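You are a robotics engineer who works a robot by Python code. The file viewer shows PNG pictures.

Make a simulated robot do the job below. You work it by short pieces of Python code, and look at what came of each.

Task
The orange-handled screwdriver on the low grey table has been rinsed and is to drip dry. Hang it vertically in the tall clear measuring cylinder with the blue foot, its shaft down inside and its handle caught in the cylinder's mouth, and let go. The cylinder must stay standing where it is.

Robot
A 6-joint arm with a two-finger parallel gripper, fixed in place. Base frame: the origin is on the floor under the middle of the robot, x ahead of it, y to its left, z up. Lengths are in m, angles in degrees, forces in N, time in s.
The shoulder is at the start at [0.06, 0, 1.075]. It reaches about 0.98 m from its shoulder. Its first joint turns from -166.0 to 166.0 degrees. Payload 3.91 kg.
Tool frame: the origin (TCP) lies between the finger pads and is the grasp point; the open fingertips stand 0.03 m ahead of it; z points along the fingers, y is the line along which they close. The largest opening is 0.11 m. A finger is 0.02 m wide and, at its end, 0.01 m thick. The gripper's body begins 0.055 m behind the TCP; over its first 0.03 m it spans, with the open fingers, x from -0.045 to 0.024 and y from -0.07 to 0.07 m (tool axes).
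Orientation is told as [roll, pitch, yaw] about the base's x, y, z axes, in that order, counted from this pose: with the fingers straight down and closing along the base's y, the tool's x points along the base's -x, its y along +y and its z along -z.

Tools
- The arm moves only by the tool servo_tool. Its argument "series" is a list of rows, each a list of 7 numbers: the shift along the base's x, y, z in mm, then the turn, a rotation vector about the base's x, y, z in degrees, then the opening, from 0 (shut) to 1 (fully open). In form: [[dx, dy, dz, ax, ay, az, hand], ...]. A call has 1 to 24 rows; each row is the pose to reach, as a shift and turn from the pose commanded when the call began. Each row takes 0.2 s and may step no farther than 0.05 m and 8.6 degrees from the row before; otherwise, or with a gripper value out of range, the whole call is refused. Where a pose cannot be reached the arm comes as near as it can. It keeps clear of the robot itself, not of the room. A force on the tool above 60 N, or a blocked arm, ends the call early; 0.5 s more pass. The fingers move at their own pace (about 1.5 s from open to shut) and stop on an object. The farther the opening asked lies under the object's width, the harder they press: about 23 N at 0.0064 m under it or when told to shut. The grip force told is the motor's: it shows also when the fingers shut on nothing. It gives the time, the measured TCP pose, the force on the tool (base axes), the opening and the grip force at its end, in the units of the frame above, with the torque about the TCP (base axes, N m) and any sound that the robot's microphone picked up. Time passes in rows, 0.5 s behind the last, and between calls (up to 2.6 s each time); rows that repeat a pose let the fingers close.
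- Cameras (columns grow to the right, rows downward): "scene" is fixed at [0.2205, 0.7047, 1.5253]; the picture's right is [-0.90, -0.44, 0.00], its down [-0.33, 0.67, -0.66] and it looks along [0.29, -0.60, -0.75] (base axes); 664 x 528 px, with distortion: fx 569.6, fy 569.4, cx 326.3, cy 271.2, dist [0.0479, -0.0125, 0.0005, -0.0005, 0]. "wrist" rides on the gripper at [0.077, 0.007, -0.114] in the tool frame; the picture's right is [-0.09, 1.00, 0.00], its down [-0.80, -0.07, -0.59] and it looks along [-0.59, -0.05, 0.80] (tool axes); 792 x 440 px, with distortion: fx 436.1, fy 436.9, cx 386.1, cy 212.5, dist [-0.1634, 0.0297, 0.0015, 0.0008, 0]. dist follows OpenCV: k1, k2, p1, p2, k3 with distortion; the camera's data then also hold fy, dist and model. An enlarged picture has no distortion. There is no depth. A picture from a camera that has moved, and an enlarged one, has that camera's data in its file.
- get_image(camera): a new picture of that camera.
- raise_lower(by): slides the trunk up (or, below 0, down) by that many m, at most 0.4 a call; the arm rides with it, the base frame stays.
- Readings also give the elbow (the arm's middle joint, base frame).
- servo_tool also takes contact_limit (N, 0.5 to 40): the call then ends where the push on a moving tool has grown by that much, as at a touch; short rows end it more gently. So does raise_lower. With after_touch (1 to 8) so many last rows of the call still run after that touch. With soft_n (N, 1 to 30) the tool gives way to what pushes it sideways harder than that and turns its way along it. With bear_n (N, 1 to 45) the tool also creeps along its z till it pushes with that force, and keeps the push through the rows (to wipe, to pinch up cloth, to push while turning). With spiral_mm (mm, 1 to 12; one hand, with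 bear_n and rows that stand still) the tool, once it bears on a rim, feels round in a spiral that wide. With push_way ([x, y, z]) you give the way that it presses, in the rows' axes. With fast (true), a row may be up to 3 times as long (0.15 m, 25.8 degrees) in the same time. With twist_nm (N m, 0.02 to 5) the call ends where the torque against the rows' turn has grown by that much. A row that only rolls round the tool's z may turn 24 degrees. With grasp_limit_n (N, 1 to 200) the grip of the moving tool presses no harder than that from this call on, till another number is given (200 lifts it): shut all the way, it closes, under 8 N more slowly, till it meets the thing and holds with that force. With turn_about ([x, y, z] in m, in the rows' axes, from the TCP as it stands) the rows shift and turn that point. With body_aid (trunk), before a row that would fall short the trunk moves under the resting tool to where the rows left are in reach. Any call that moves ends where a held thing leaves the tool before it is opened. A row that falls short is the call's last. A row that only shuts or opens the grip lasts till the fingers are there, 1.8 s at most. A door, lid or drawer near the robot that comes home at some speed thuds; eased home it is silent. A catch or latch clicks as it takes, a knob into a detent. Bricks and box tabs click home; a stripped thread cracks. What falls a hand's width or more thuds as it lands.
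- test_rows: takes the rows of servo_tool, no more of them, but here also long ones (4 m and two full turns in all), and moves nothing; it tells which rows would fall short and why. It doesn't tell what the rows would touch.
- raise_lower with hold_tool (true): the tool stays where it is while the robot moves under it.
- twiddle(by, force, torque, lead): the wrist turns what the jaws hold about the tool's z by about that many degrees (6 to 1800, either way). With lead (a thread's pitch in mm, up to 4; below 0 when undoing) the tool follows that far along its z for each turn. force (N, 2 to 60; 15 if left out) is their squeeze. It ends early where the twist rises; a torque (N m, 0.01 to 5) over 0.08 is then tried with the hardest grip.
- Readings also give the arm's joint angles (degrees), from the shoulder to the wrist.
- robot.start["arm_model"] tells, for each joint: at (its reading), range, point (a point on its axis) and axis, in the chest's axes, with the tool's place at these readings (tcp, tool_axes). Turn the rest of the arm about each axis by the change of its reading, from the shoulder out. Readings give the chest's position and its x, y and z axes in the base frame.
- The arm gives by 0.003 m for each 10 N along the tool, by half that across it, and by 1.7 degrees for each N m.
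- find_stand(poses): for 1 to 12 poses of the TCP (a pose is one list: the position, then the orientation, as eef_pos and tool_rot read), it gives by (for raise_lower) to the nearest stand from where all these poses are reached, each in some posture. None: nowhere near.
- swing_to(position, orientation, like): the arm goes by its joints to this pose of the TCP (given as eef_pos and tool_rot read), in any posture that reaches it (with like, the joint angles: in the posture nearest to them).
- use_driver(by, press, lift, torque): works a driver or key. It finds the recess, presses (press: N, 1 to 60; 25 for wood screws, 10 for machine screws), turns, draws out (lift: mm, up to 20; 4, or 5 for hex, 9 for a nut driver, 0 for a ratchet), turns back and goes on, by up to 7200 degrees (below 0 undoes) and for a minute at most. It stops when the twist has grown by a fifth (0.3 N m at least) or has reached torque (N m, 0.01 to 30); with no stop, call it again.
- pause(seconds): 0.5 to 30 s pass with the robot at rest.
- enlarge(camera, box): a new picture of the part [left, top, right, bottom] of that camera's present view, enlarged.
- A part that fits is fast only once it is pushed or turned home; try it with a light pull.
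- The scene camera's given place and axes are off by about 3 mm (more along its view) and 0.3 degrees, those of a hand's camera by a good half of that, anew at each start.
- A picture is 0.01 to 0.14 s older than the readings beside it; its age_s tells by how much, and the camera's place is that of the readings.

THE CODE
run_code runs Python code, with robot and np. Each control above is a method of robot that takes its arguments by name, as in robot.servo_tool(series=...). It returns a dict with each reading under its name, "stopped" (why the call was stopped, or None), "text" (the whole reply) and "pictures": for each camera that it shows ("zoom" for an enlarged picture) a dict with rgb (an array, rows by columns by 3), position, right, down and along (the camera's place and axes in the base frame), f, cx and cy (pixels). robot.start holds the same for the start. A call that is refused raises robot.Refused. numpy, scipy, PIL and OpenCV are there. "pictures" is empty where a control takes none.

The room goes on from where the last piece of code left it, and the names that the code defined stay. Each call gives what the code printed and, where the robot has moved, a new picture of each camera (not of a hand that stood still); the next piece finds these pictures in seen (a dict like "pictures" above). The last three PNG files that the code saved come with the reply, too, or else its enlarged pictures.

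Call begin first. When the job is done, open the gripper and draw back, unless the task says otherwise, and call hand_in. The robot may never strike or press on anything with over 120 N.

Request:
begin()

```text
The code runs in /workdir/runs/start0.
t: 0.0
eef_pos: [0.5076, -0.0029, 1.1051]
tool_rot: [0.0, 0.0, 0.0]
contact_force: [-0.8, 0.2, 0.5]
ft_torque: [0.0, -0.01, 0.0]
gripper_width: 0.11
gripper_force: 0.1
joint angles: [0.4, 10.2, 0.0, 109.5, 0.0, 60.3, -0.5]
elbow: [0.1685, -0.0001, 1.4628]
trunk travel left (down, up): [-0.5, 0.11]
chest position: [-0.0009, -0.0006, 1.074]
chest axes: [[1.0, 0.0004, -0.0001], [-0.0004, 1.0, 0.0], [0.0001, 0.0, 1.0]]
at 0 s; pictures: scene, wrist
```

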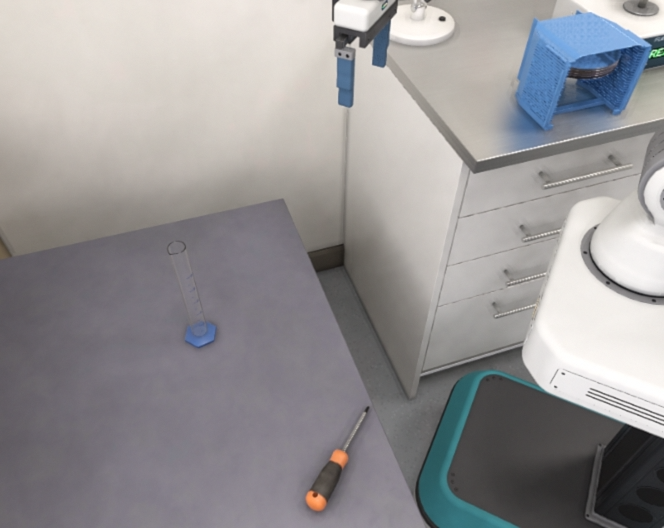

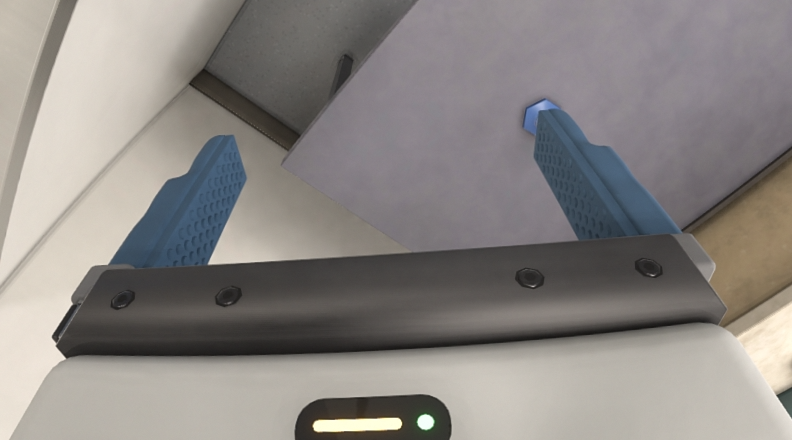

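```python
print(robot.start.keys())
for k,v in robot.start.items():
    if k!='pictures' and k!='text': print(k,v)
for c,p in robot.start['pictures'].items():
    print(c,{k:v for k,v in p.items() if k!='rgb'})
r=robot.enlarge(camera='scene',box=[140,225,260,355])
print({k:v for k,v in r['pictures']['zoom'].items() if k!='rgb'})
r2=robot.enlarge(camera='scene',box=[280,395,400,525])
```

```text
dict_keys(['stopped', 'text', 't', 'eef_pos', 'tool_rot', 'contact_force', 'ft_torque', 'gripper_width', 'gripper_force', 'joint angles', 'elbow', 'trunk travel left (down, up)', 'chest position', 'chest axes', 'pictures', 'arm_model'])
stopped None
t 0.0
eef_pos [0.5076, -0.0029, 1.1051]
tool_rot [0.0, 0.0, 0.0]
contact_force [-0.8, 0.2, 0.5]
ft_torque [0.0, -0.01, 0.0]
gripper_width 0.11
gripper_force 0.1
joint angles [0.4, 10.2, 0.0, 109.5, 0.0, 60.3, -0.5]
elbow [0.1685, -0.0001, 1.4628]
trunk travel left (down, up) [-0.5, 0.11]
chest position [-0.0009, -0.0006, 1.074]
chest axes [[1.0, 0.0004, -0.0001], [-0.0004, 1.0, 0.0], [0.0001, 0.0, 1.0]]
arm_model {'at': [0.45, 10.18, 0.0, 109.51, -0.01, 60.32, -0.47], 'range': [[-164.0, 164.0], [-84.0, 118.0], [0.0, 0.0], [2.0, 147.0], [-164.0, 164.0], [-115.0, 115.0], [-172.0, 172.0]], 'point': [[0.0599, 0.0, -0.1598], [0.0599, 0.0, 0.0002], [0.0811, -0.0002, 0.1183], [0.1677, -0.0009, 0.3872], [0.2893, -0.0018, 0.3614], [0.5079, -0.0035, 0.2368], [0.5079, -0.0035, 0.1668]], 'axis': [[0.0001, 0.0, -1.0], [0.0078, 1.0, 0.0], [0.0, 0.0, 0.0], [0.0078, 1.0, 0.0], [0.8688, -0.0067, -0.4951], [0.0077, 1.0, -0.0001], [0.0001, -0.0001, -1.0]], 'slides': [False, False, False, False, False, False, False], 'tcp': [0.5079, -0.0035, 0.0318], 'tool_axes': [[-1.0, -0.0005, -0.0001], [-0.0005, 1.0, -0.0001], [0.0001, -0.0001, -1.0]]}
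scene {'position': array([0.2205, 0.7047, 1.5253]), 'right': array([-0.8995, -0.437 ,  0.    ]), 'down': array([-0.3266,  0.6723, -0.6643]), 'along': array([ 0.2903, -0.5975, -0.7474]), 'f': 569.6, 'cx': 326.3, 'cy': 271.2, 'fy': 569.4, 'dist': array([ 0.0479, -0.0125,  0.0005, -0.0005,  0.    ]), 'model': 'radial', 'age_s': 0.1}
wrist {'position': array([0.4297, 0.0035, 1.2214]), 'right': array([ 0.0869,  0.9962, -0.0011]), 'down': array([ 0.801 , -0.0692,  0.5946]), 'along': array([ 0.5922, -0.0526, -0.8041]), 'f': 436.1, 'cx': 386.1, 'cy': 212.5, 'fy': 436.9, 'dist': array([-0.1634,  0.0297,  0.0015,  0.0008,  0.    ]), 'model': 'radial', 'age_s': 0.024}
{'position': array([0.2205, 0.7047, 1.5253]), 'right': array([-0.8995, -0.437 ,  0.    ]), 'down': array([-0.3266,  0.6723, -0.6643]), 'along': array([ 0.2903, -0.5975, -0.7474]), 'f': 2296.5, 'cx': 838.7, 'cy': 186.2, 'age_s': 0.1}
at 0 s; pictures: 002_zoom.png, 003_zoom.png
```

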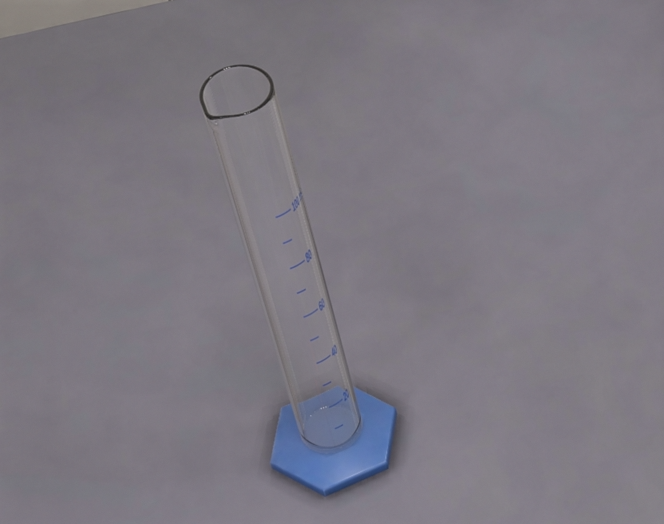

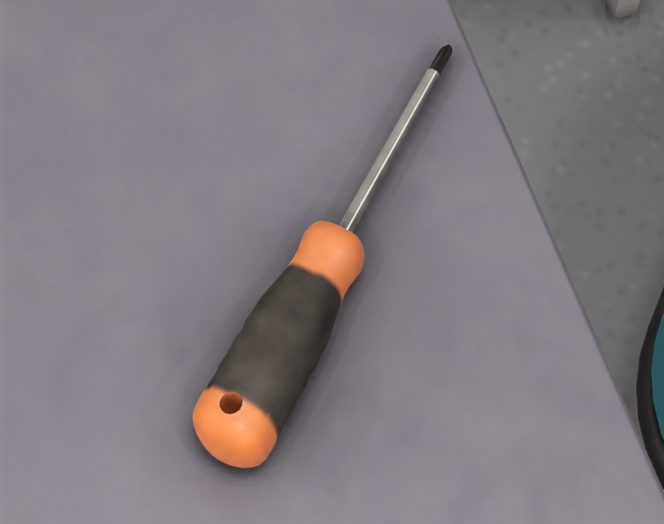

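```python
import cv2
from scipy.spatial.transform import Rotation as Rot
from PIL import Image
def ray(p,u,v):
    fx=p['f']; fy=p.get('fy',fx)
    if 'dist' in p and p['dist'] is not None:
        K=np.array([[fx,0,p['cx']],[0,fy,p['cy']],[0,0,1.]])
        x,y=cv2.undistortPointsIter(np.array([[[u,v]]],float),K,np.array(p['dist'],float),None,None,(cv2.TERM_CRITERIA_COUNT|cv2.TERM_CRITERIA_EPS,100,1e-9))[0,0]
    else:
        x=(u-p['cx'])/fx; y=(v-p['cy'])/fy
    d=x*np.array(p['right'])+y*np.array(p['down'])+np.array(p['along'])
    return np.array(p['position'],float), d/np.linalg.norm(d)
def proj(p,X):
    d=np.array(X,float)-p['position']
    x=d@p['right']/(d@p['along']); y=d@p['down']/(d@p['along'])
    if 'dist' in p and p['dist'] is not None:
        k1,k2,p1,p2,k3=p['dist']; r2=x*x+y*y; s=1+k1*r2+k2*r2*r2+k3*r2**3
        x,y=x*s+2*p1*x*y+p2*(r2+2*x*x), y*s+p1*(r2+2*y*y)+2*p2*x*y
    return np.array([p['f']*x+p['cx'],p.get('fy',p['f'])*y+p['cy']])
def tri(rays):
    A=np.zeros((3,3));b=np.zeros(3)
    for o,d in rays:
        M=np.eye(3)-np.outer(d,d);A+=M;b+=M@o
    X=np.linalg.solve(A,b)
    return X,[float(np.linalg.norm(np.cross(X-o,d))) for o,d in rays]
def onz(p,u,v,z):
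    o,d=ray(p,u,v); return o+d*(z-o[2])/d[2]
np.set_printoptions(precision=4,suppress=True)
S0=robot.start['pictures']['scene'];W0=robot.start['pictures']['wrist']
print(tri([ray(S0,284,198),ray(W0,283,163)]))
print(tri([ray(S0,200,334),ray(W0,543,117)]))
ZC=r['pictures']['zoom'];ZS=r2['pictures']['zoom']
```

```text
(array([ 0.7692, -0.1954,  0.6095]), [0.00272277978418187, 0.0027227797841822355])
(array([0.7271, 0.2241, 0.6008]), [0.003623401094283071, 0.003623401094283092])
at 0 s; pictures: none, as the robot has not moved
```

```python
zt=0.60
tip=onz(ZS,448,46,zt+0.008); neck=onz(ZS,345,230,zt+0.013); butt=onz(ZS,225,455,zt+0.016)
print(tip,neck,butt,np.linalg.norm(tip-neck),np.linalg.norm(neck-butt))
foot=onz(ZC,331,434,zt+0.008);print(foot)
o,d=ray(ZC,237,91)
t=((foot-o)[:2]@d[:2])/(d[:2]@d[:2]);top=o+d*t;print(top, t*76/2296)
print(np.linalg.norm(neck-ZS['position'])*np.array([67,90,16])/ZS['f'])
for uv in [(284,198),(416,527),(0,260)]: print(onz(S0,*uv,zt))
for uv in [(475,165),(385,58),(663,122)]: print(onz(S0,*uv,0.9))
```

```text
[0.3692 0.2273 0.608 ] [0.3736 0.325  0.613 ] [0.3767 0.4279 0.616 ] 0.0979304190077533 0.10301173671323326
[0.7288 0.225  0.608 ]
[0.728  0.2241 0.8481] 0.0322137853689972
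[0.0288 0.0386 0.0069]
[ 0.7781 -0.2057  0.6   ]
[0.2248 0.3792 0.6   ]
[1.234  0.2461 0.6   ]
[ 0.3379 -0.133   0.9   ]
[ 0.6201 -0.411   0.9   ]
[ 0.0591 -0.4081  0.9   ]
at 0 s; pictures: none, as the robot has not moved
```

```python
R0=np.diag([-1.,1,-1])
def Rof(rpy): return Rot.from_euler('xyz',rpy,degrees=True).as_matrix()@R0
def rpyof(R): return Rot.from_matrix(R@R0.T).as_euler('xyz',degrees=True)
st={'p':np.array(robot.start['eef_pos']),'R':Rof(robot.start['tool_rot']),'g':1.0,'last':robot.start}
def show(r):
    print({k:r.get(k) for k in ['stopped','t','eef_pos','tool_rot','contact_force','ft_torque','gripper_width','gripper_force','joint angles']})
def sync(r):
    st['p']=np.array(r['eef_pos']);st['R']=Rof(r['tool_rot']);st['last']=r
def rows_to(p,R,g,step=0.03,ang=6,nmin=1):
    dp=np.array(p)-st['p']; rv=Rot.from_matrix(R@st['R'].T).as_rotvec(degrees=True)
    n=int(max(nmin,np.ceil(np.linalg.norm(dp)/step),np.ceil(np.linalg.norm(rv)/ang)))
    return dp,rv,n
def go(p=None,R=None,g=None,step=0.03,ang=6,hold=0,**kw):
    p=st['p'].copy() if p is None else np.array(p,float); R=st['R'].copy() if R is None else R; g=st['g'] if g is None else g
    while True:
        dp,rv,n=rows_to(p,R,g,step,ang)
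        m=min(n,24-hold)
        rows=[[*(dp*1000*i/n),*(rv*i/n),g] for i in range(1,m+1)]
        if m==n: rows+= [rows[-1]]*hold
        r=robot.servo_tool(series=[[float(x) for x in row] for row in rows],**kw)
        st['g']=g; st['last']=r
        if r['stopped']:
            sync(r); print('STOP',r['text']); return r
        st['p']=st['p']+dp*m/n; st['R']=Rot.from_rotvec(rv*m/n,degrees=True).as_matrix()@st['R']
        if m==n: break
    e=np.linalg.norm(np.array(r['eef_pos'])-st['p'])
    if e>0.003: print('pose err',e,r['text'])
    return r
def test(p,R,g=None):
    dp=np.array(p)-st['p']; rv=Rot.from_matrix(R@st['R'].T).as_rotvec(degrees=True)
    r=robot.test_rows(series=[[float(x) for x in [*(dp*1000),*rv,st['g']]]])
    print(r['text']); return r
def viewpose(target,R,dist,uv=(386,110)):
    # TCP position so that target shows at uv at the distance dist
    rt=np.array([-0.087,0.996,0.001]);dn=np.array([-0.801,-0.069,-0.5946]);al=np.array([-0.592,-0.0526,0.804])
    d=al+rt*(uv[0]-386)/436+dn*(uv[1]-212)/436; d/=np.linalg.norm(d)
    return np.array(target)-R@(np.array([0.077,0.007,-0.114])+d*dist)
top0=np.array([0.728,0.224,0.848])
R=Rof([0,0,0]);p=viewpose(top0,R,0.27);print(p)
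test(p,R)
r=go(p,R);show(r);print(r.keys(), r['pictures'].keys())
```

```text
[0.6986 0.2266 0.982 ]
every row is in reach
pose err 0.00300964089214104 t: 2.7
eef_pos: [0.6989, 0.2239, 0.9833]
tool_rot: [-0.1, 0.1, 0.0]
contact_force: [-0.2, 0.1, 0.0]
ft_torque: [0.04, -0.04, -0.02]
gripper_width: 0.11
gripper_force: 0.1
joint angles: [-19.4, 48.9, 0.0, 65.8, -0.1, 65.5, 19.4]
elbow: [0.3694, 0.1056, 1.3123]
joints allow a turn about the tool's z of: [150.0, -190.0]
trunk travel left (down, up): [-0.5, 0.11]
chest position: [-0.001, -0.0007, 1.0741]
chest axes: [[1.0, 0.0004, 0.0], [-0.0004, 1.0, 0.0001], [0.0, -0.0001, 1.0]]
{'stopped': None, 't': 2.7, 'eef_pos': [0.6989, 0.2239, 0.9833], 'tool_rot': [-0.1, 0.1, 0.0], 'contact_force': [-0.2, 0.1, 0.0], 'ft_torque': [0.04, -0.04, -0.02], 'gripper_width': 0.11, 'gripper_force': 0.1, 'joint angles': [-19.4, 48.9, 0.0, 65.8, -0.1, 65.5, 19.4]}
dict_keys(['stopped', 'text', 't', 'eef_pos', 'tool_rot', 'contact_force', 'ft_torque', 'gripper_width', 'gripper_force', 'joint angles', 'elbow', "joints allow a turn about the tool's z of", 'trunk travel left (down, up)', 'chest position', 'chest axes', 'pictures']) dict_keys([])
at 3 s; pictures: scene, wrist
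```

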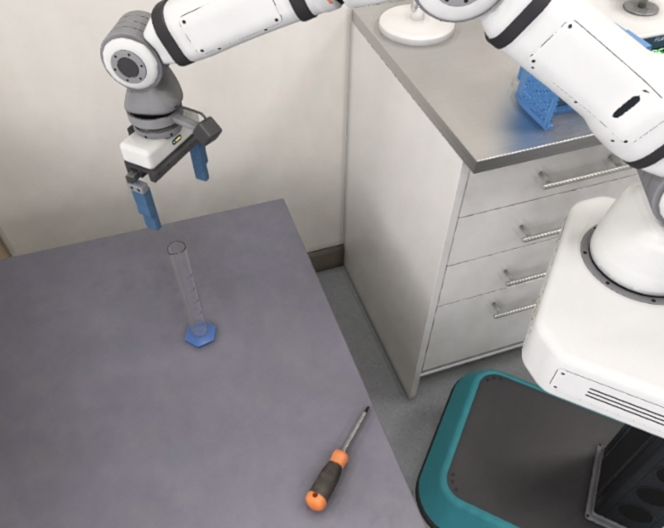

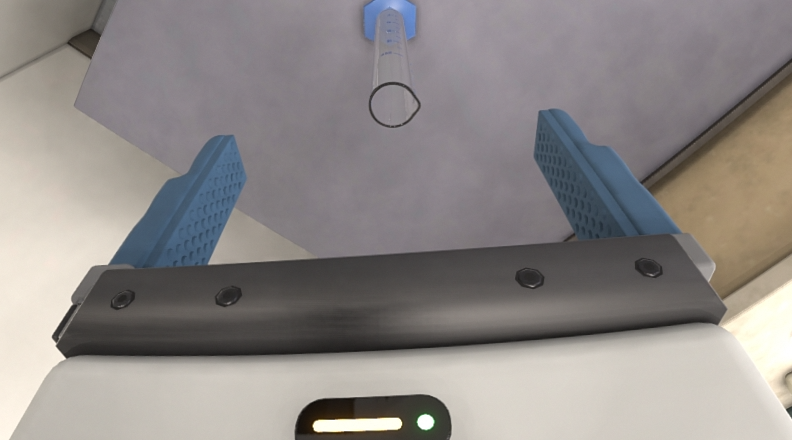

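```python
def zoom(cam,X,half,name=None):
    im=robot.get_image(camera=cam); p=im['pictures'][cam]
    u,v=proj(p,X); H,W=p['rgb'].shape[:2]
    hx=half; hy=half*H/W
    u=np.clip(u,hx,W-hx);v=np.clip(v,hy,H-hy)
    z=robot.enlarge(camera=cam,box=[int(u-hx),int(v-hy),int(u+hx),int(v+hy)])['pictures']['zoom']
    if name: Image.fromarray(z['rgb']).save(name)
    return z
robot.pause(seconds=1)
CV=[]
CV.append(zoom('wrist',top0,66,'c0.png'))
for i,yaw in enumerate([75,-60]):
    R=Rof([0,0,yaw]);p=viewpose(top0,R,0.27,uv=(386,150))
    r=go(p,R,hold=3);show(r)
    CV.append(zoom('wrist',top0,66,f'c{i+1}.png'))
for z in CV: print({k:v for k,v in z.items() if k!='rgb'}, z['rgb'].shape)
```

```text
{'stopped': None, 't': 7.0, 'eef_pos': [0.7111, 0.1756, 0.9729], 'tool_rot': [0.3, 0.0, 74.8], 'contact_force': [-0.6, 0.1, 0.8], 'ft_torque': [-0.05, -0.01, -0.01], 'gripper_width': 0.11, 'gripper_force': 0.1, 'joint angles': [-15.0, 49.1, 0.0, 67.2, 0.2, 64.0, -59.8]}
{'stopped': None, 't': 12.8, 'eef_pos': [0.7058, 0.2693, 0.9704], 'tool_rot': [0.3, 0.0, -60.0], 'contact_force': [0.9, -1.0, 1.0], 'ft_torque': [0.01, 0.02, 0.0], 'gripper_width': 0.11, 'gripper_force': 0.1, 'joint angles': [-22.6, 53.3, 0.0, 59.2, 0.1, 67.3, 82.6]}
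{'position': array([0.6211, 0.2309, 1.0986]), 'right': array([ 0.0878,  0.9961, -0.0006]), 'down': array([ 0.801 , -0.0702,  0.5946]), 'along': array([ 0.5922, -0.0528, -0.804 ]), 'f': 2536.5, 'cx': 372.7, 'cy': 828.2, 'age_s': 0.043} (441, 792, 3)
{'position': array([0.6834, 0.1037, 1.0881]), 'right': array([-0.9382,  0.346 ,  0.0062]), 'down': array([0.2819, 0.7535, 0.594 ]), 'along': array([ 0.2009,  0.559 , -0.8044]), 'f': 2581.3, 'cx': 415.0, 'cy': 602.9, 'age_s': 0.041} (441, 792, 3)
{'position': array([0.6733, 0.3395, 1.0874]), 'right': array([0.9069, 0.4214, 0.0028]), 'down': array([ 0.3376, -0.7304,  0.5937]), 'along': array([ 0.2522, -0.5376, -0.8047]), 'f': 2581.3, 'cx': 396.8, 'cy': 602.6, 'age_s': 0.052} (441, 792, 3)
at 13 s; pictures: scene, wrist, c0.png, c1.png, c2.png
```

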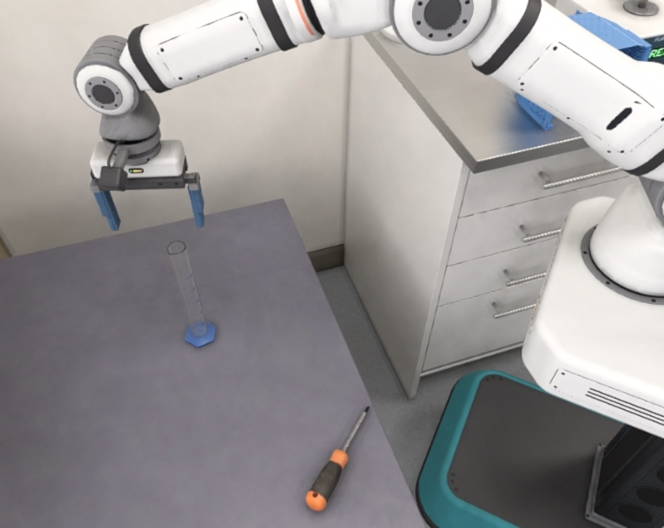

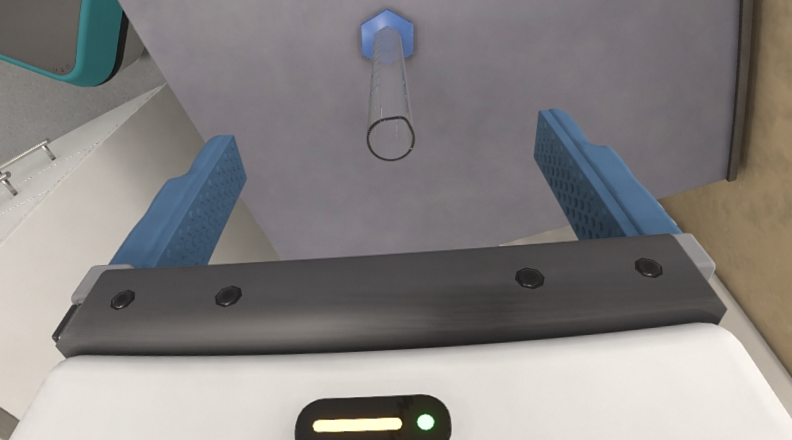

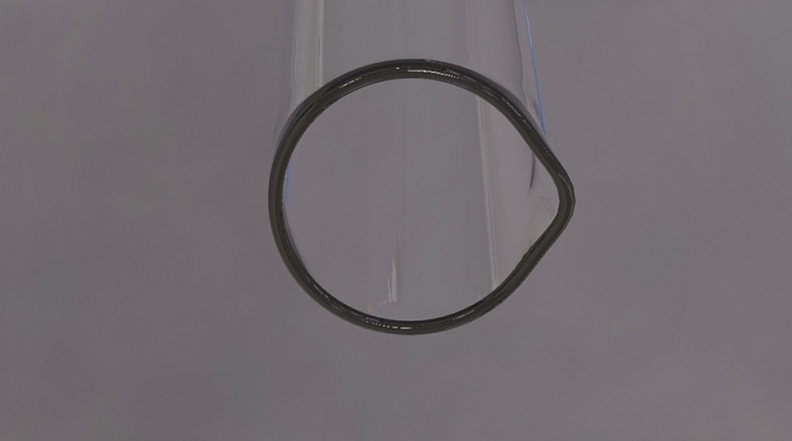

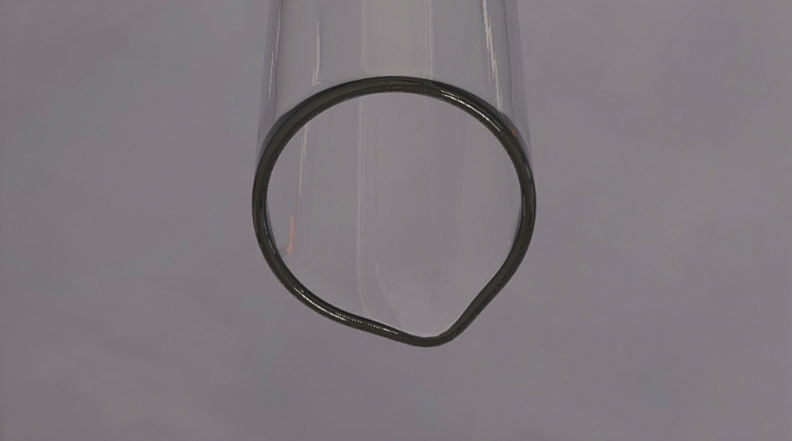

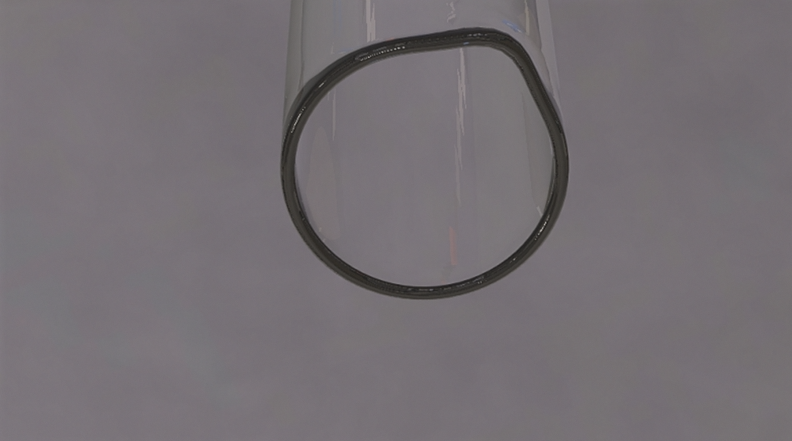

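```python
from scipy.optimize import least_squares
def rimpts(z,c0,zz,thr=0.72):
    g=cv2.GaussianBlur(z['rgb'].astype(np.float32).mean(2),(0,0),0.8)
    out=[]
    for a in np.radians(np.arange(150,390,5)):
        rs=np.linspace(0.009,0.020,220)
        uv=np.array([proj(z,[c0[0]+q*np.cos(a),c0[1]+q*np.sin(a),zz]) for q in rs])
        vals=cv2.remap(g,uv[:,0].astype(np.float32)[None],uv[:,1].astype(np.float32)[None],cv2.INTER_LINEAR)[0]
        m=np.where(vals<np.median(vals)*thr)[0]
        if len(m)>5: out.append((uv[m[0]],uv[m[-1]]))
    return np.array(out)
c0,e=tri([ray(CV[0],410,196),ray(CV[1],394,204),ray(CV[2],424,168)]);print(c0,e)
P=[rimpts(z,c0,c0[2]) for z in CV]
def circ(pts):
    f=lambda q: np.hypot(pts[:,0]-q[0],pts[:,1]-q[1])-q[2]
    s=least_squares(f,[*pts[:,:2].mean(0),0.014],loss='soft_l1',f_scale=1e-4);return s.x
rs=[]
for z,pp in zip(CV,P):
    mid=np.array([onz(z,*q.mean(0),c0[2]) for q in pp]); cc=circ(mid)
    print(cc, circ(np.array([onz(z,*q[0],c0[2]) for q in pp]))[2], circ(np.array([onz(z,*q[1],c0[2]) for q in pp]))[2])
    d=np.array([cc[0],cc[1],c0[2]])-z['position']; rs.append((z['position'],d/np.linalg.norm(d)))
print(tri(rs))
ZC=zoom('scene',c0,55,'sc.png')
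pp=rimpts(ZC,c0,c0[2],0.8); cc=circ(np.array([onz(ZC,*q.mean(0),c0[2]) for q in pp]));print('scene',cc)
```

```text
[0.7294 0.226  0.8378] [0.0008610384277046599, 0.00046788044384723284, 0.0005260155707088138]
[0.7296 0.2253 0.0147] 0.013807900234409465 0.015639732030519816
[0.7296 0.2269 0.0146] 0.013784492624527809 0.015494700780310722
[0.73   0.2259 0.0147] 0.01382231740041503 0.015552860199449011
(array([0.7295, 0.226 , 0.8387]), [0.0007325820151298909, 0.00040043989743162494, 0.0004473925402043858])
scene [0.7357 0.2175 0.0145]
at 13 s; pictures: sc.png
```

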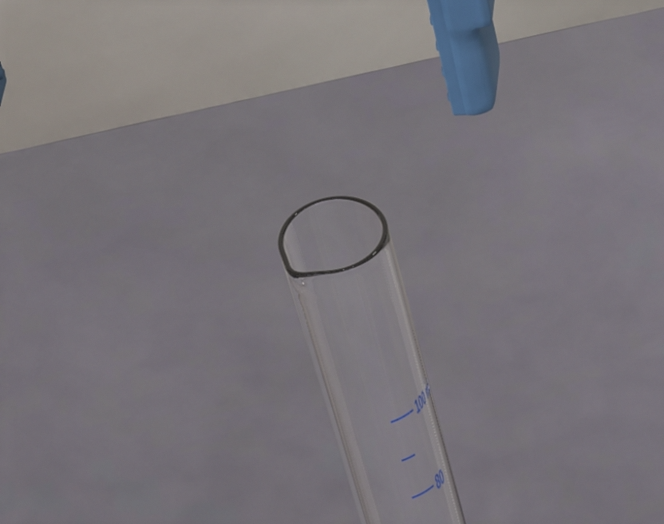

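```python
mouth=np.array([0.7297,0.226,0.839])
r=go([0.62,0.30,1.0],Rof([0,0,-20]))
sd=np.array([0.374,0.33,0.615])
R=Rof([0,0,0]);p=viewpose(sd,R,0.30,uv=(386,90));print(p)
r=go([p[0],p[1],0.95],R);test(p,R)
r=go(p,R,hold=3);show(r)
SV=[zoom('wrist',sd,200,'s0.png')]
```

```text
[0.3447 0.3326 0.7814]
every row is in reach
pose err 0.003735852522025982 t: 19.1
eef_pos: [0.3475, 0.3345, 0.783]
tool_rot: [-0.3, 0.2, 0.2]
contact_force: [-0.1, -0.3, 0.0]
mean force: [0.09, 0.02, -0.3]
ft_torque: [0.0, -0.03, 0.0]
gripper_width: 0.11
gripper_force: 0.0
joint angles: [-49.4, 44.3, 0.0, 120.3, -0.3, 15.7, 49.6]
elbow: [0.2573, 0.2337, 1.3334]
joints allow a turn about the tool's z of: [120.0, -220.0]
trunk travel left (down, up): [-0.5, 0.11]
chest position: [-0.001, -0.0006, 1.074]
chest axes: [[1.0, 0.0001, 0.0], [-0.0001, 1.0, 0.0], [0.0, 0.0, 1.0]]
{'stopped': None, 't': 19.1, 'eef_pos': [0.3475, 0.3345, 0.783], 'tool_rot': [-0.3, 0.2, 0.2], 'contact_force': [-0.1, -0.3, 0.0], 'ft_torque': [0.0, -0.03, 0.0], 'gripper_width': 0.11, 'gripper_force': 0.0, 'joint angles': [-49.4, 44.3, 0.0, 120.3, -0.3, 15.7, 49.6]}
at 19 s; pictures: scene, wrist, s0.png
```

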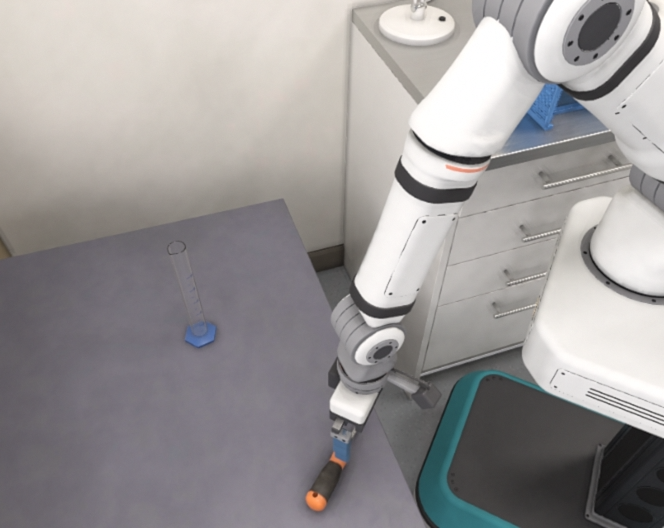

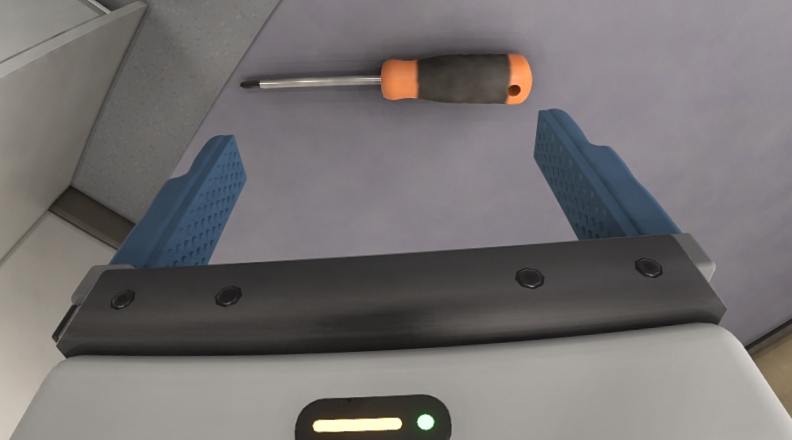

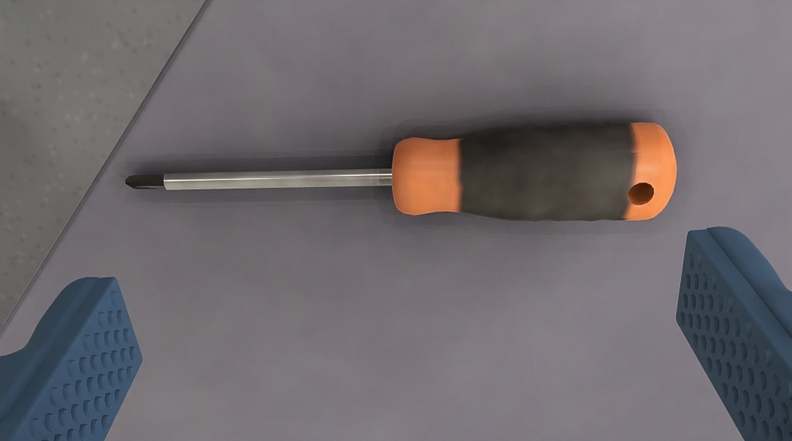

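```python
SV.append(zoom('wrist',[0.374,0.38,0.615],100,'s1.png'))
R=Rof([0,0,150]);p=viewpose(sd,R,0.31,uv=(386,110));print(p)
r=go(p,Rof([0,0,80]));r=go(p,R,hold=3);show(r);print(st['p'])
SV.append(zoom('wrist',sd,200,'s2.png'))
R=Rof([0,0,88]);p=viewpose(sd,R,0.33,uv=(386,130));print(p)
r=go(p,R,hold=3);show(r);print(st['p'])
SV.append(zoom('wrist',sd,240,'s3.png'))
```

```text
[0.4111 0.304  0.7857]
{'stopped': None, 't': 25.4, 'eef_pos': [0.4118, 0.3036, 0.7868], 'tool_rot': [0.1, 0.2, 150.2], 'contact_force': [0.1, 0.3, 0.3], 'ft_torque': [-0.01, 0.03, -0.02], 'gripper_width': 0.11, 'gripper_force': 0.2, 'joint angles': [-40.9, 45.2, 0.0, 116.2, -0.5, 18.7, -108.9]}
[0.4111 0.304  0.7857]
[0.3658 0.2641 0.7981]
{'stopped': None, 't': 28.3, 'eef_pos': [0.3653, 0.2626, 0.7992], 'tool_rot': [-0.2, 0.0, 88.2], 'contact_force': [-1.1, -0.1, -0.7], 'ft_torque': [0.0, 0.03, -0.01], 'gripper_width': 0.11, 'gripper_force': 0.0, 'joint angles': [-40.7, 40.0, 0.0, 127.4, -0.6, 12.5, -46.9]}
[0.3658 0.2641 0.7981]
at 28 s; pictures: scene, wrist, s1.png, s2.png, s3.png
```

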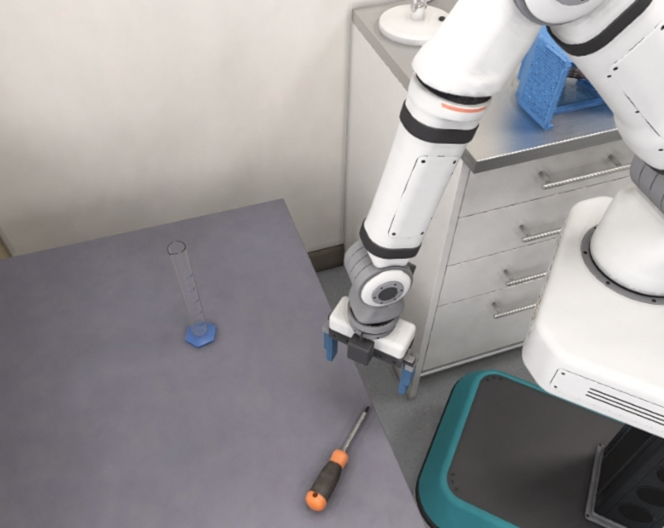

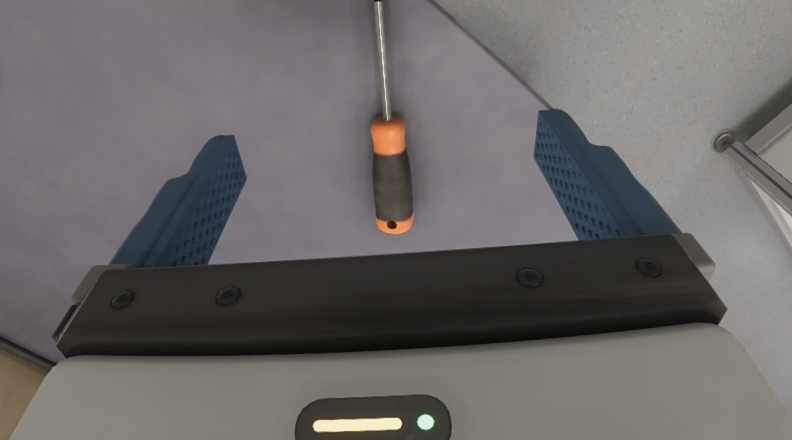

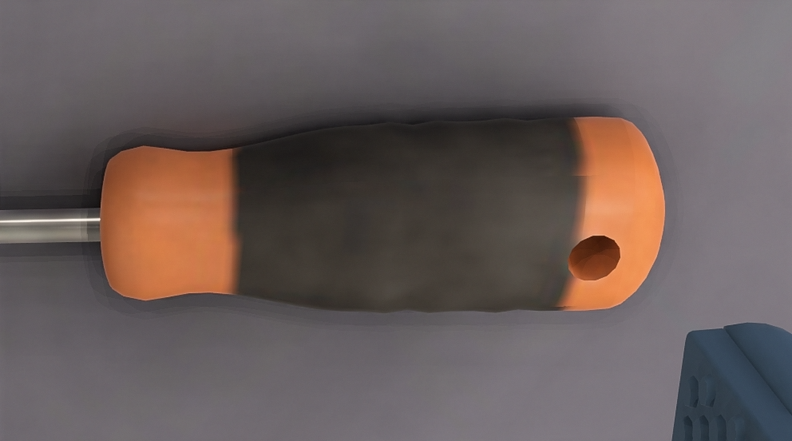

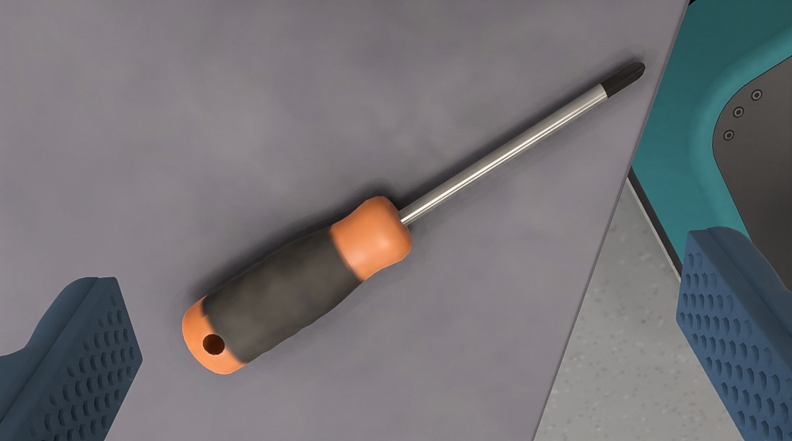

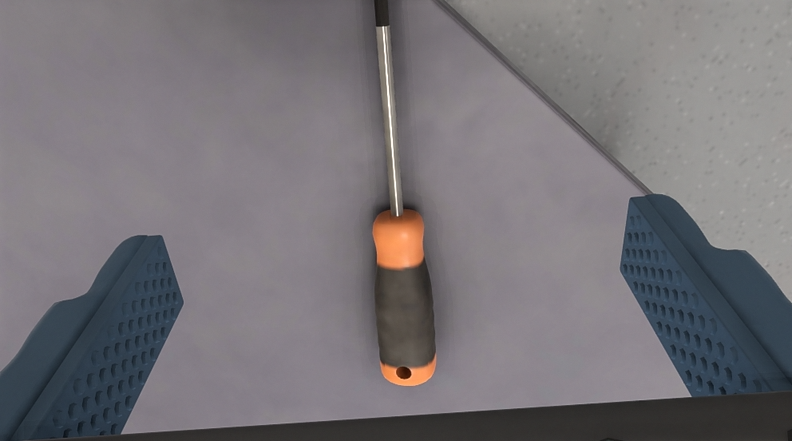

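```python
tipX,e=tri([ray(SV[0],125,182),ray(SV[2],645,66)]);print('tip',tipX,e)
blk,e=tri([ray(SV[0],164,181.5),ray(SV[2],604,91),ray(SV[3],382.5,27)]);print('blk',blk,e)
nk,e=tri([ray(SV[0],392,177.5),ray(SV[2],402,217),ray(SV[3],396.5,214)]);print('neck',nk,e)
ho,e=tri([ray(SV[0],641.5,193.5),ray(SV[2],213.5,344),ray(SV[3],403.5,372.5)]);print('hole',ho,e)
ax=(nk-blk)/np.linalg.norm(nk-blk);print(ax,np.linalg.norm(nk-tipX))
def axdist(z,u,v,a0,ax):
    o,d=ray(z,u,v);n=np.cross(d,ax);n/=np.linalg.norm(n)
    s=np.linalg.lstsq(np.c_[ax,-d],o-a0,rcond=None)[0][0]
    return s,(o-a0)@n
for (u,v1,v2) in [(101,200,250),(108,163,283),(122,151,295),(145,146,300),(190,151,294),(232,149,294),(280,137,303),(330,127,310),(390,122,312),(450,122,311),(520,120,311),(575,117,310),(615,118,307),(640,131,285),(665,205,215)]:
    a=axdist(SV[1],u,v1,nk,ax);b=axdist(SV[1],u,v2,nk,ax)
    print(round((a[0]+b[0])*500,1),'dia',round(abs(a[1]-b[1])*1000,1),'off',round((a[1]+b[1])*500,1))
```

```text
tip [0.368  0.2243 0.5942] [0.0009073658190613675, 0.0009073658190613697]
blk [0.3693 0.2408 0.5967] [0.0018369159286219972, 0.0007509396162635014, 0.0011757688288208123]
neck [0.3736 0.3283 0.6005] [0.0009613216940609782, 0.00044713287827333344, 0.00105243460455195]
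hole [0.38   0.4178 0.6201] [0.0005723478467513041, 0.0001783546283749314, 0.0007154374558361056]
[0.0491 0.9979 0.0428] 0.10435615803940836
-0.5 dia 9.2 off -0.9
0.8 dia 22.0 off -1.2
3.5 dia 26.4 off -1.0
7.9 dia 28.2 off -0.9
16.6 dia 26.1 off -0.9
24.6 dia 26.5 off -0.9
33.7 dia 30.2 off -0.9
43.1 dia 33.3 off -1.0
54.4 dia 34.4 off -1.0
65.7 dia 34.2 off -0.8
78.8 dia 34.5 off -0.7
89.0 dia 34.7 off -0.9
96.4 dia 34.0 off -0.9
101.0 dia 27.6 off -1.7
105.8 dia 1.8 off -1.5
at 28 s; pictures: none, as the robot has not moved
```

```python
nk2=nk+np.array([0.0005,0,0])
gc=nk2+ax*0.064
tx=-ax; tz=np.array([0,0,-1.])-(np.array([0,0,-1.])@tx)*tx; tz/=np.linalg.norm(tz); ty=np.cross(tz,tx)
RG=np.c_[tx,ty,tz];print(gc,rpyof(RG))
def Rhang(az):
    a=np.radians(az); z=np.array([np.cos(a),np.sin(a),0]); x=np.array([0,0,-1.]); return np.c_[x,np.cross(z,x),z]
test(gc-tz*0.015,RG)
for az in (18,35,45):
    Rh=Rhang(az)
    print(az,rpyof(Rh),robot.find_stand(poses=[[*map(float,mouth+[0,0,h]),*map(float,rpyof(Rh))] for h in (0.03,0.2)])['text'])
r=go(gc-tz*0.10,RG,g=0.7,hold=4);show(r);print(st['p'])
```

```text
[0.3772 0.3921 0.6032] [ 0.     -2.4526 87.1803]
every row is in reach
solution.py:74: UserWarning: Gimbal lock detected. Setting third angle to zero since it is not possible to uniquely determine all angles.
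18 [ 18. -90.   0.] by: 0.0
35 [ 35. -90.   0.] by: 0.0
45 [ 45. -90.   0.] by: 0.0
pose err 0.0038247746970462267 t: 30.4
eef_pos: [0.3761, 0.3851, 0.7056]
tool_rot: [0.0, -2.5, 87.1]
contact_force: [0.1, -0.8, 1.0]
mean force: [-0.07, -0.12, -0.29]
ft_torque: [0.0, 0.0, 0.0]
gripper_width: 0.0771
gripper_force: 0.1
joint angles: [-50.0, 57.6, 0.0, 107.1, 6.3, 13.4, -43.2]
elbow: [0.2867, 0.2742, 1.2573]
joints allow a turn about the tool's z of: [210.0, -130.0]
trunk travel left (down, up): [-0.5, 0.11]
chest position: [-0.0009, -0.0005, 1.074]
chest axes: [[1.0, 0.0, -0.0001], [0.0, 1.0, -0.0001], [0.0001, 0.0001, 1.0]]
{'stopped': None, 't': 30.4, 'eef_pos': [0.3761, 0.3851, 0.7056], 'tool_rot': [0.0, -2.5, 87.1], 'contact_force': [0.1, -0.8, 1.0], 'ft_torque': [0.0, 0.0, 0.0], 'gripper_width': 0.0771, 'gripper_force': 0.1, 'joint angles': [-50.0, 57.6, 0.0, 107.1, 6.3, 13.4, -43.2]}
[0.377  0.3879 0.7031]
at 30 s; pictures: scene, wrist
```

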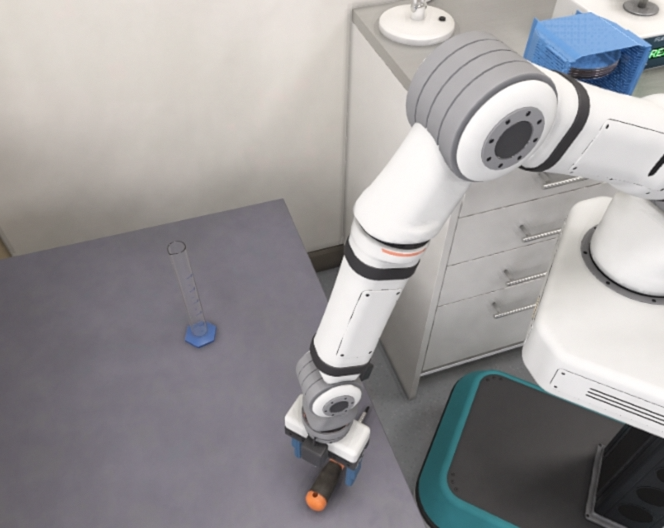

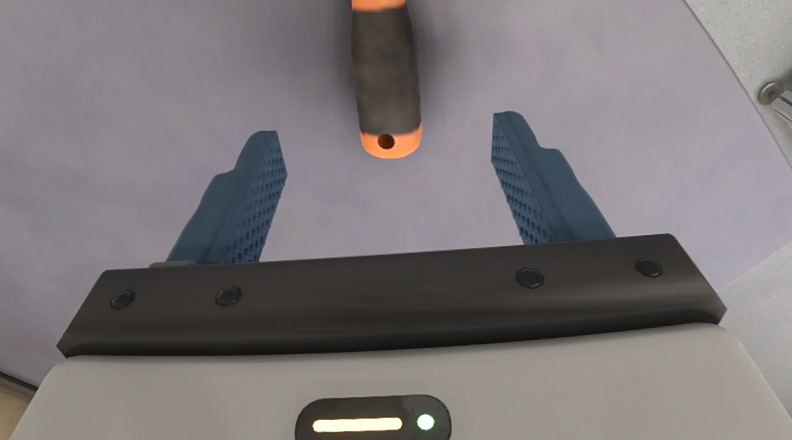

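```python
r=robot.pause(seconds=2);show(r);print(st['p'])
r=go(gc-tz*0.04,RG,step=0.01,hold=2,contact_limit=4);show(r);print(st['p'])
r=robot.pause(seconds=1);show(r)
```

```text
{'stopped': None, 't': 32.4, 'eef_pos': [0.3762, 0.3851, 0.7054], 'tool_rot': [0.0, -2.5, 87.1], 'contact_force': [-0.8, 0.1, 1.0], 'ft_torque': [-0.01, 0.0, -0.01], 'gripper_width': 0.0771, 'gripper_force': 0.1, 'joint angles': [-50.0, 57.6, 0.0, 107.1, 6.3, 13.4, -43.2]}
[0.377  0.3879 0.7031]
{'stopped': None, 't': 35.4, 'eef_pos': [0.3762, 0.3897, 0.6436], 'tool_rot': [0.0, -2.5, 87.1], 'contact_force': [-0.2, 0.3, 0.3], 'ft_torque': [0.02, 0.0, 0.0], 'gripper_width': 0.0771, 'gripper_force': 0.0, 'joint angles': [-50.2, 66.0, 0.0, 102.1, 8.4, 10.1, -45.1]}
[0.3771 0.3904 0.6432]
{'stopped': None, 't': 36.4, 'eef_pos': [0.3763, 0.3897, 0.6438], 'tool_rot': [0.0, -2.5, 87.1], 'contact_force': [1.1, -0.2, -0.5], 'ft_torque': [0.0, 0.0, 0.02], 'gripper_width': 0.0771, 'gripper_force': 0.1, 'joint angles': [-50.2, 66.0, 0.0, 102.1, 8.4, 10.1, -45.1]}
at 36 s; pictures: scene, wrist
```

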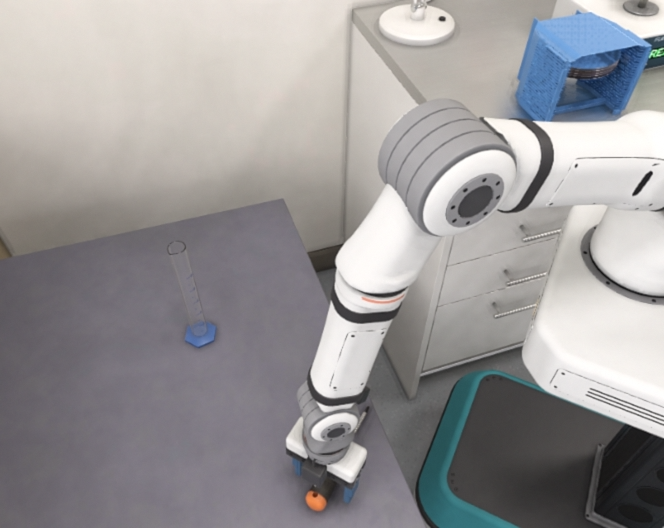

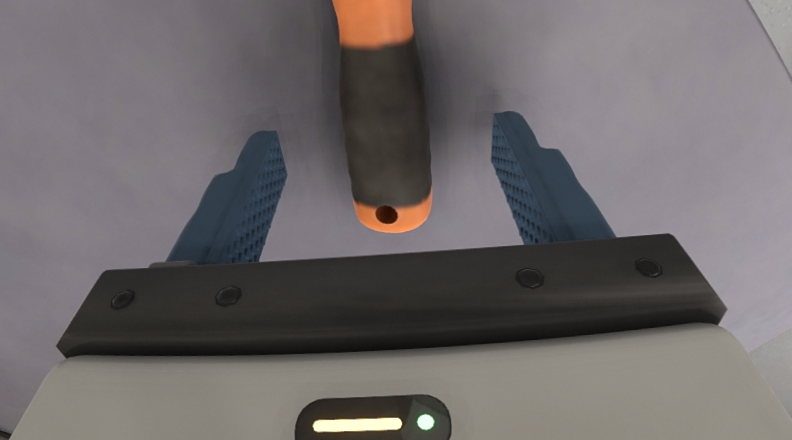

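```python
W1=seen['wrist']
print(tri([ray(SV[0],641.5,193.5),ray(SV[2],213.5,344),ray(SV[3],403.5,372.5),ray(W1,387,214)]))
r=go(gc-tz*0.006,RG,step=0.002,contact_limit=3);show(r);print(st['p'])
if r['stopped']:
    r=go(st['p']+[0,0,0.003],hold=2);show(r)
```

```text
(array([0.3796, 0.4179, 0.6197]), [0.00023818721993385263, 0.00024938795268412387, 0.0011570279756505663, 0.001257960042336306])
STOP t: 39.9
eef_pos: [0.3769, 0.3916, 0.6233]
tool_rot: [0.0, -2.4, 87.3]
contact_force: [-0.4, 0.5, 1.7]
ft_torque: [-0.01, 0.0, -0.01]
gripper_width: 0.077
gripper_force: 0.1
joint angles: [-50.4, 69.0, 0.0, 99.6, 8.8, 9.5, -45.4]
elbow: [0.3081, 0.2969, 1.1818]
joints allow a turn about the tool's z of: [220.0, -130.0]
trunk travel left (down, up): [-0.5, 0.11]
chest position: [-0.0009, -0.0006, 1.074]
chest axes: [[1.0, 0.0, -0.0001], [0.0, 1.0, 0.0], [0.0001, 0.0, 1.0]]
stopped in row 15: the force on the tool changed by as much as was asked; the commanded pose now lies on the row's line, as far along as the tool got
{'stopped': "stopped in row 15: the force on the tool changed by as much as was asked; the commanded pose now lies on the row's line, as far along as the tool got", 't': 39.9, 'eef_pos': [0.3769, 0.3916, 0.6233], 'tool_rot': [0.0, -2.4, 87.3], 'contact_force': [-0.4, 0.5, 1.7], 'ft_torque': [-0.01, 0.0, -0.01], 'gripper_width': 0.077, 'gripper_force': 0.1, 'joint angles': [-50.4, 69.0, 0.0, 99.6, 8.8, 9.5, -45.4]}
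[0.3769 0.3916 0.6233]
{'stopped': None, 't': 40.5, 'eef_pos': [0.3786, 0.3895, 0.6254], 'tool_rot': [-0.1, -2.3, 87.1], 'contact_force': [0.2, 0.0, -0.3], 'ft_torque': [-0.02, 0.01, 0.01], 'gripper_width': 0.0771, 'gripper_force': 0.1, 'joint angles': [-50.2, 68.7, 0.0, 99.8, 8.7, 9.7, -45.5]}
at 41 s; pictures: scene, wrist
```

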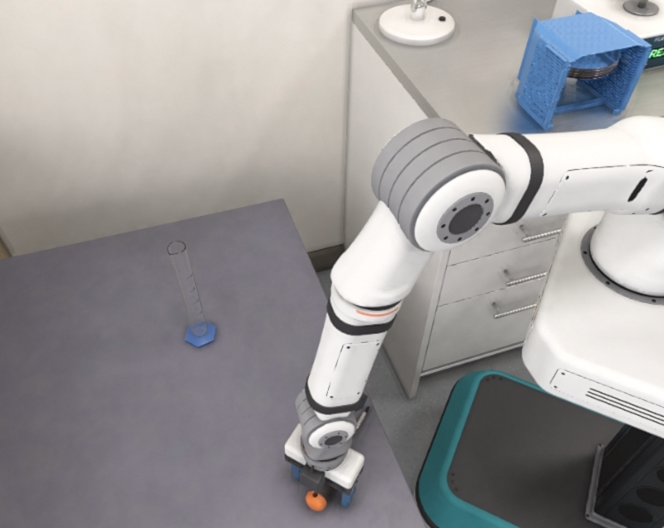

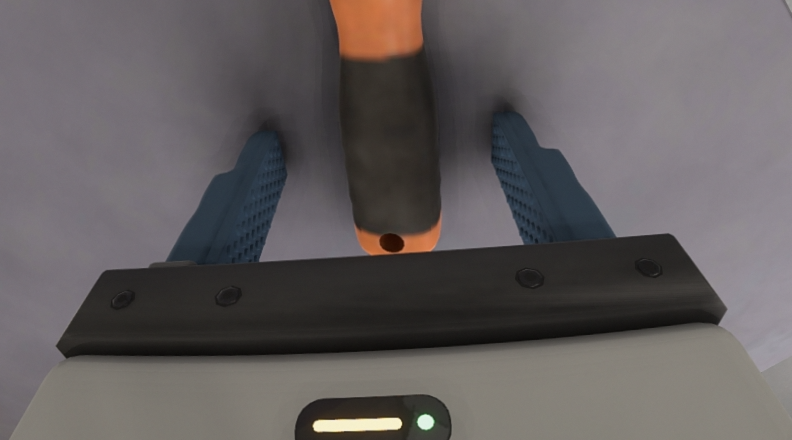

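```python
r=go(g=0.38,hold=3);show(r)
r=go(g=0.0,hold=5);show(r)
r=go(st['p']+[0,0,0.05],step=0.01,hold=2);show(r)
```

```text
{'stopped': None, 't': 42.1, 'eef_pos': [0.379, 0.3912, 0.6255], 'tool_rot': [-0.1, -2.3, 87.1], 'contact_force': [-0.8, -1.1, -1.0], 'ft_torque': [0.02, 0.01, 0.0], 'gripper_width': 0.0422, 'gripper_force': 0.0, 'joint angles': [-50.2, 68.6, 0.0, 99.8, 8.7, 9.7, -45.4]}
{'stopped': None, 't': 43.9, 'eef_pos': [0.379, 0.3914, 0.6253], 'tool_rot': [-0.1, -2.3, 87.1], 'contact_force': [-1.0, 0.3, 2.0], 'ft_torque': [-0.05, 0.02, -0.01], 'gripper_width': 0.0332, 'gripper_force': 22.8, 'joint angles': [-50.2, 68.6, 0.0, 99.8, 8.6, 9.8, -45.3]}
{'stopped': None, 't': 45.6, 'eef_pos': [0.3774, 0.3907, 0.6754], 'tool_rot': [0.1, -2.6, 87.1], 'contact_force': [-0.2, 0.8, -0.8], 'ft_torque': [0.01, 0.0, 0.0], 'gripper_width': 0.0331, 'gripper_force': 23.5, 'joint angles': [-50.2, 61.9, 0.0, 104.1, 7.2, 12.0, -44.0]}
at 46 s; pictures: scene, wrist
```

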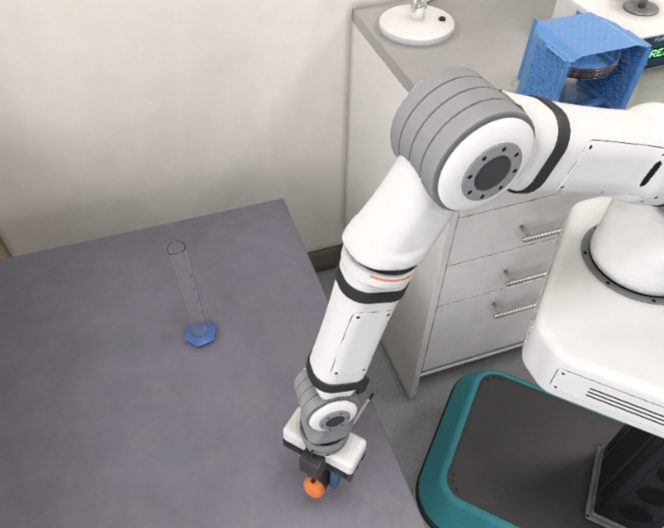

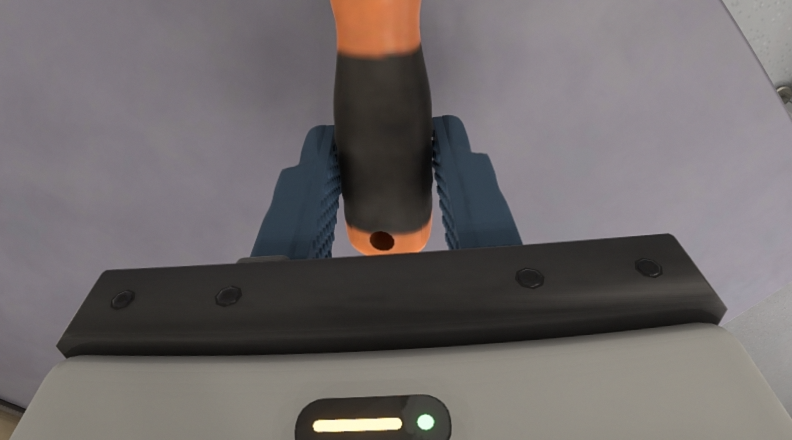

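```python
r=go(st['p']+[0.02,0,0.12],step=0.02)
a=np.radians(40)
r=go([0.06+0.6*np.cos(a),0.6*np.sin(a),0.92],Rof([0,0,40]),step=0.02,ang=4,hold=2);show(r)
pt=np.array([0.06+0.69*np.cos(a),0.69*np.sin(a),1.0])
dp,rv,n=rows_to(pt,Rhang(40),0,ang=4);print(n)
print(robot.test_rows(series=[[*map(float,dp*1000*i/n),*map(float,rv*i/n),0.0] for i in range(1,n+1)])['text'])
```

```text
{'stopped': None, 't': 50.3, 'eef_pos': [0.521, 0.3851, 0.9176], 'tool_rot': [0.2, 0.0, 40.0], 'contact_force': [0.2, 0.2, -1.1], 'ft_torque': [0.02, -0.03, 0.02], 'gripper_width': 0.0331, 'gripper_force': 22.6, 'joint angles': [-39.8, 42.7, 0.0, 89.3, 0.2, 47.9, -0.2]}
23
every row is in reach
at 50 s; pictures: scene, wrist
```

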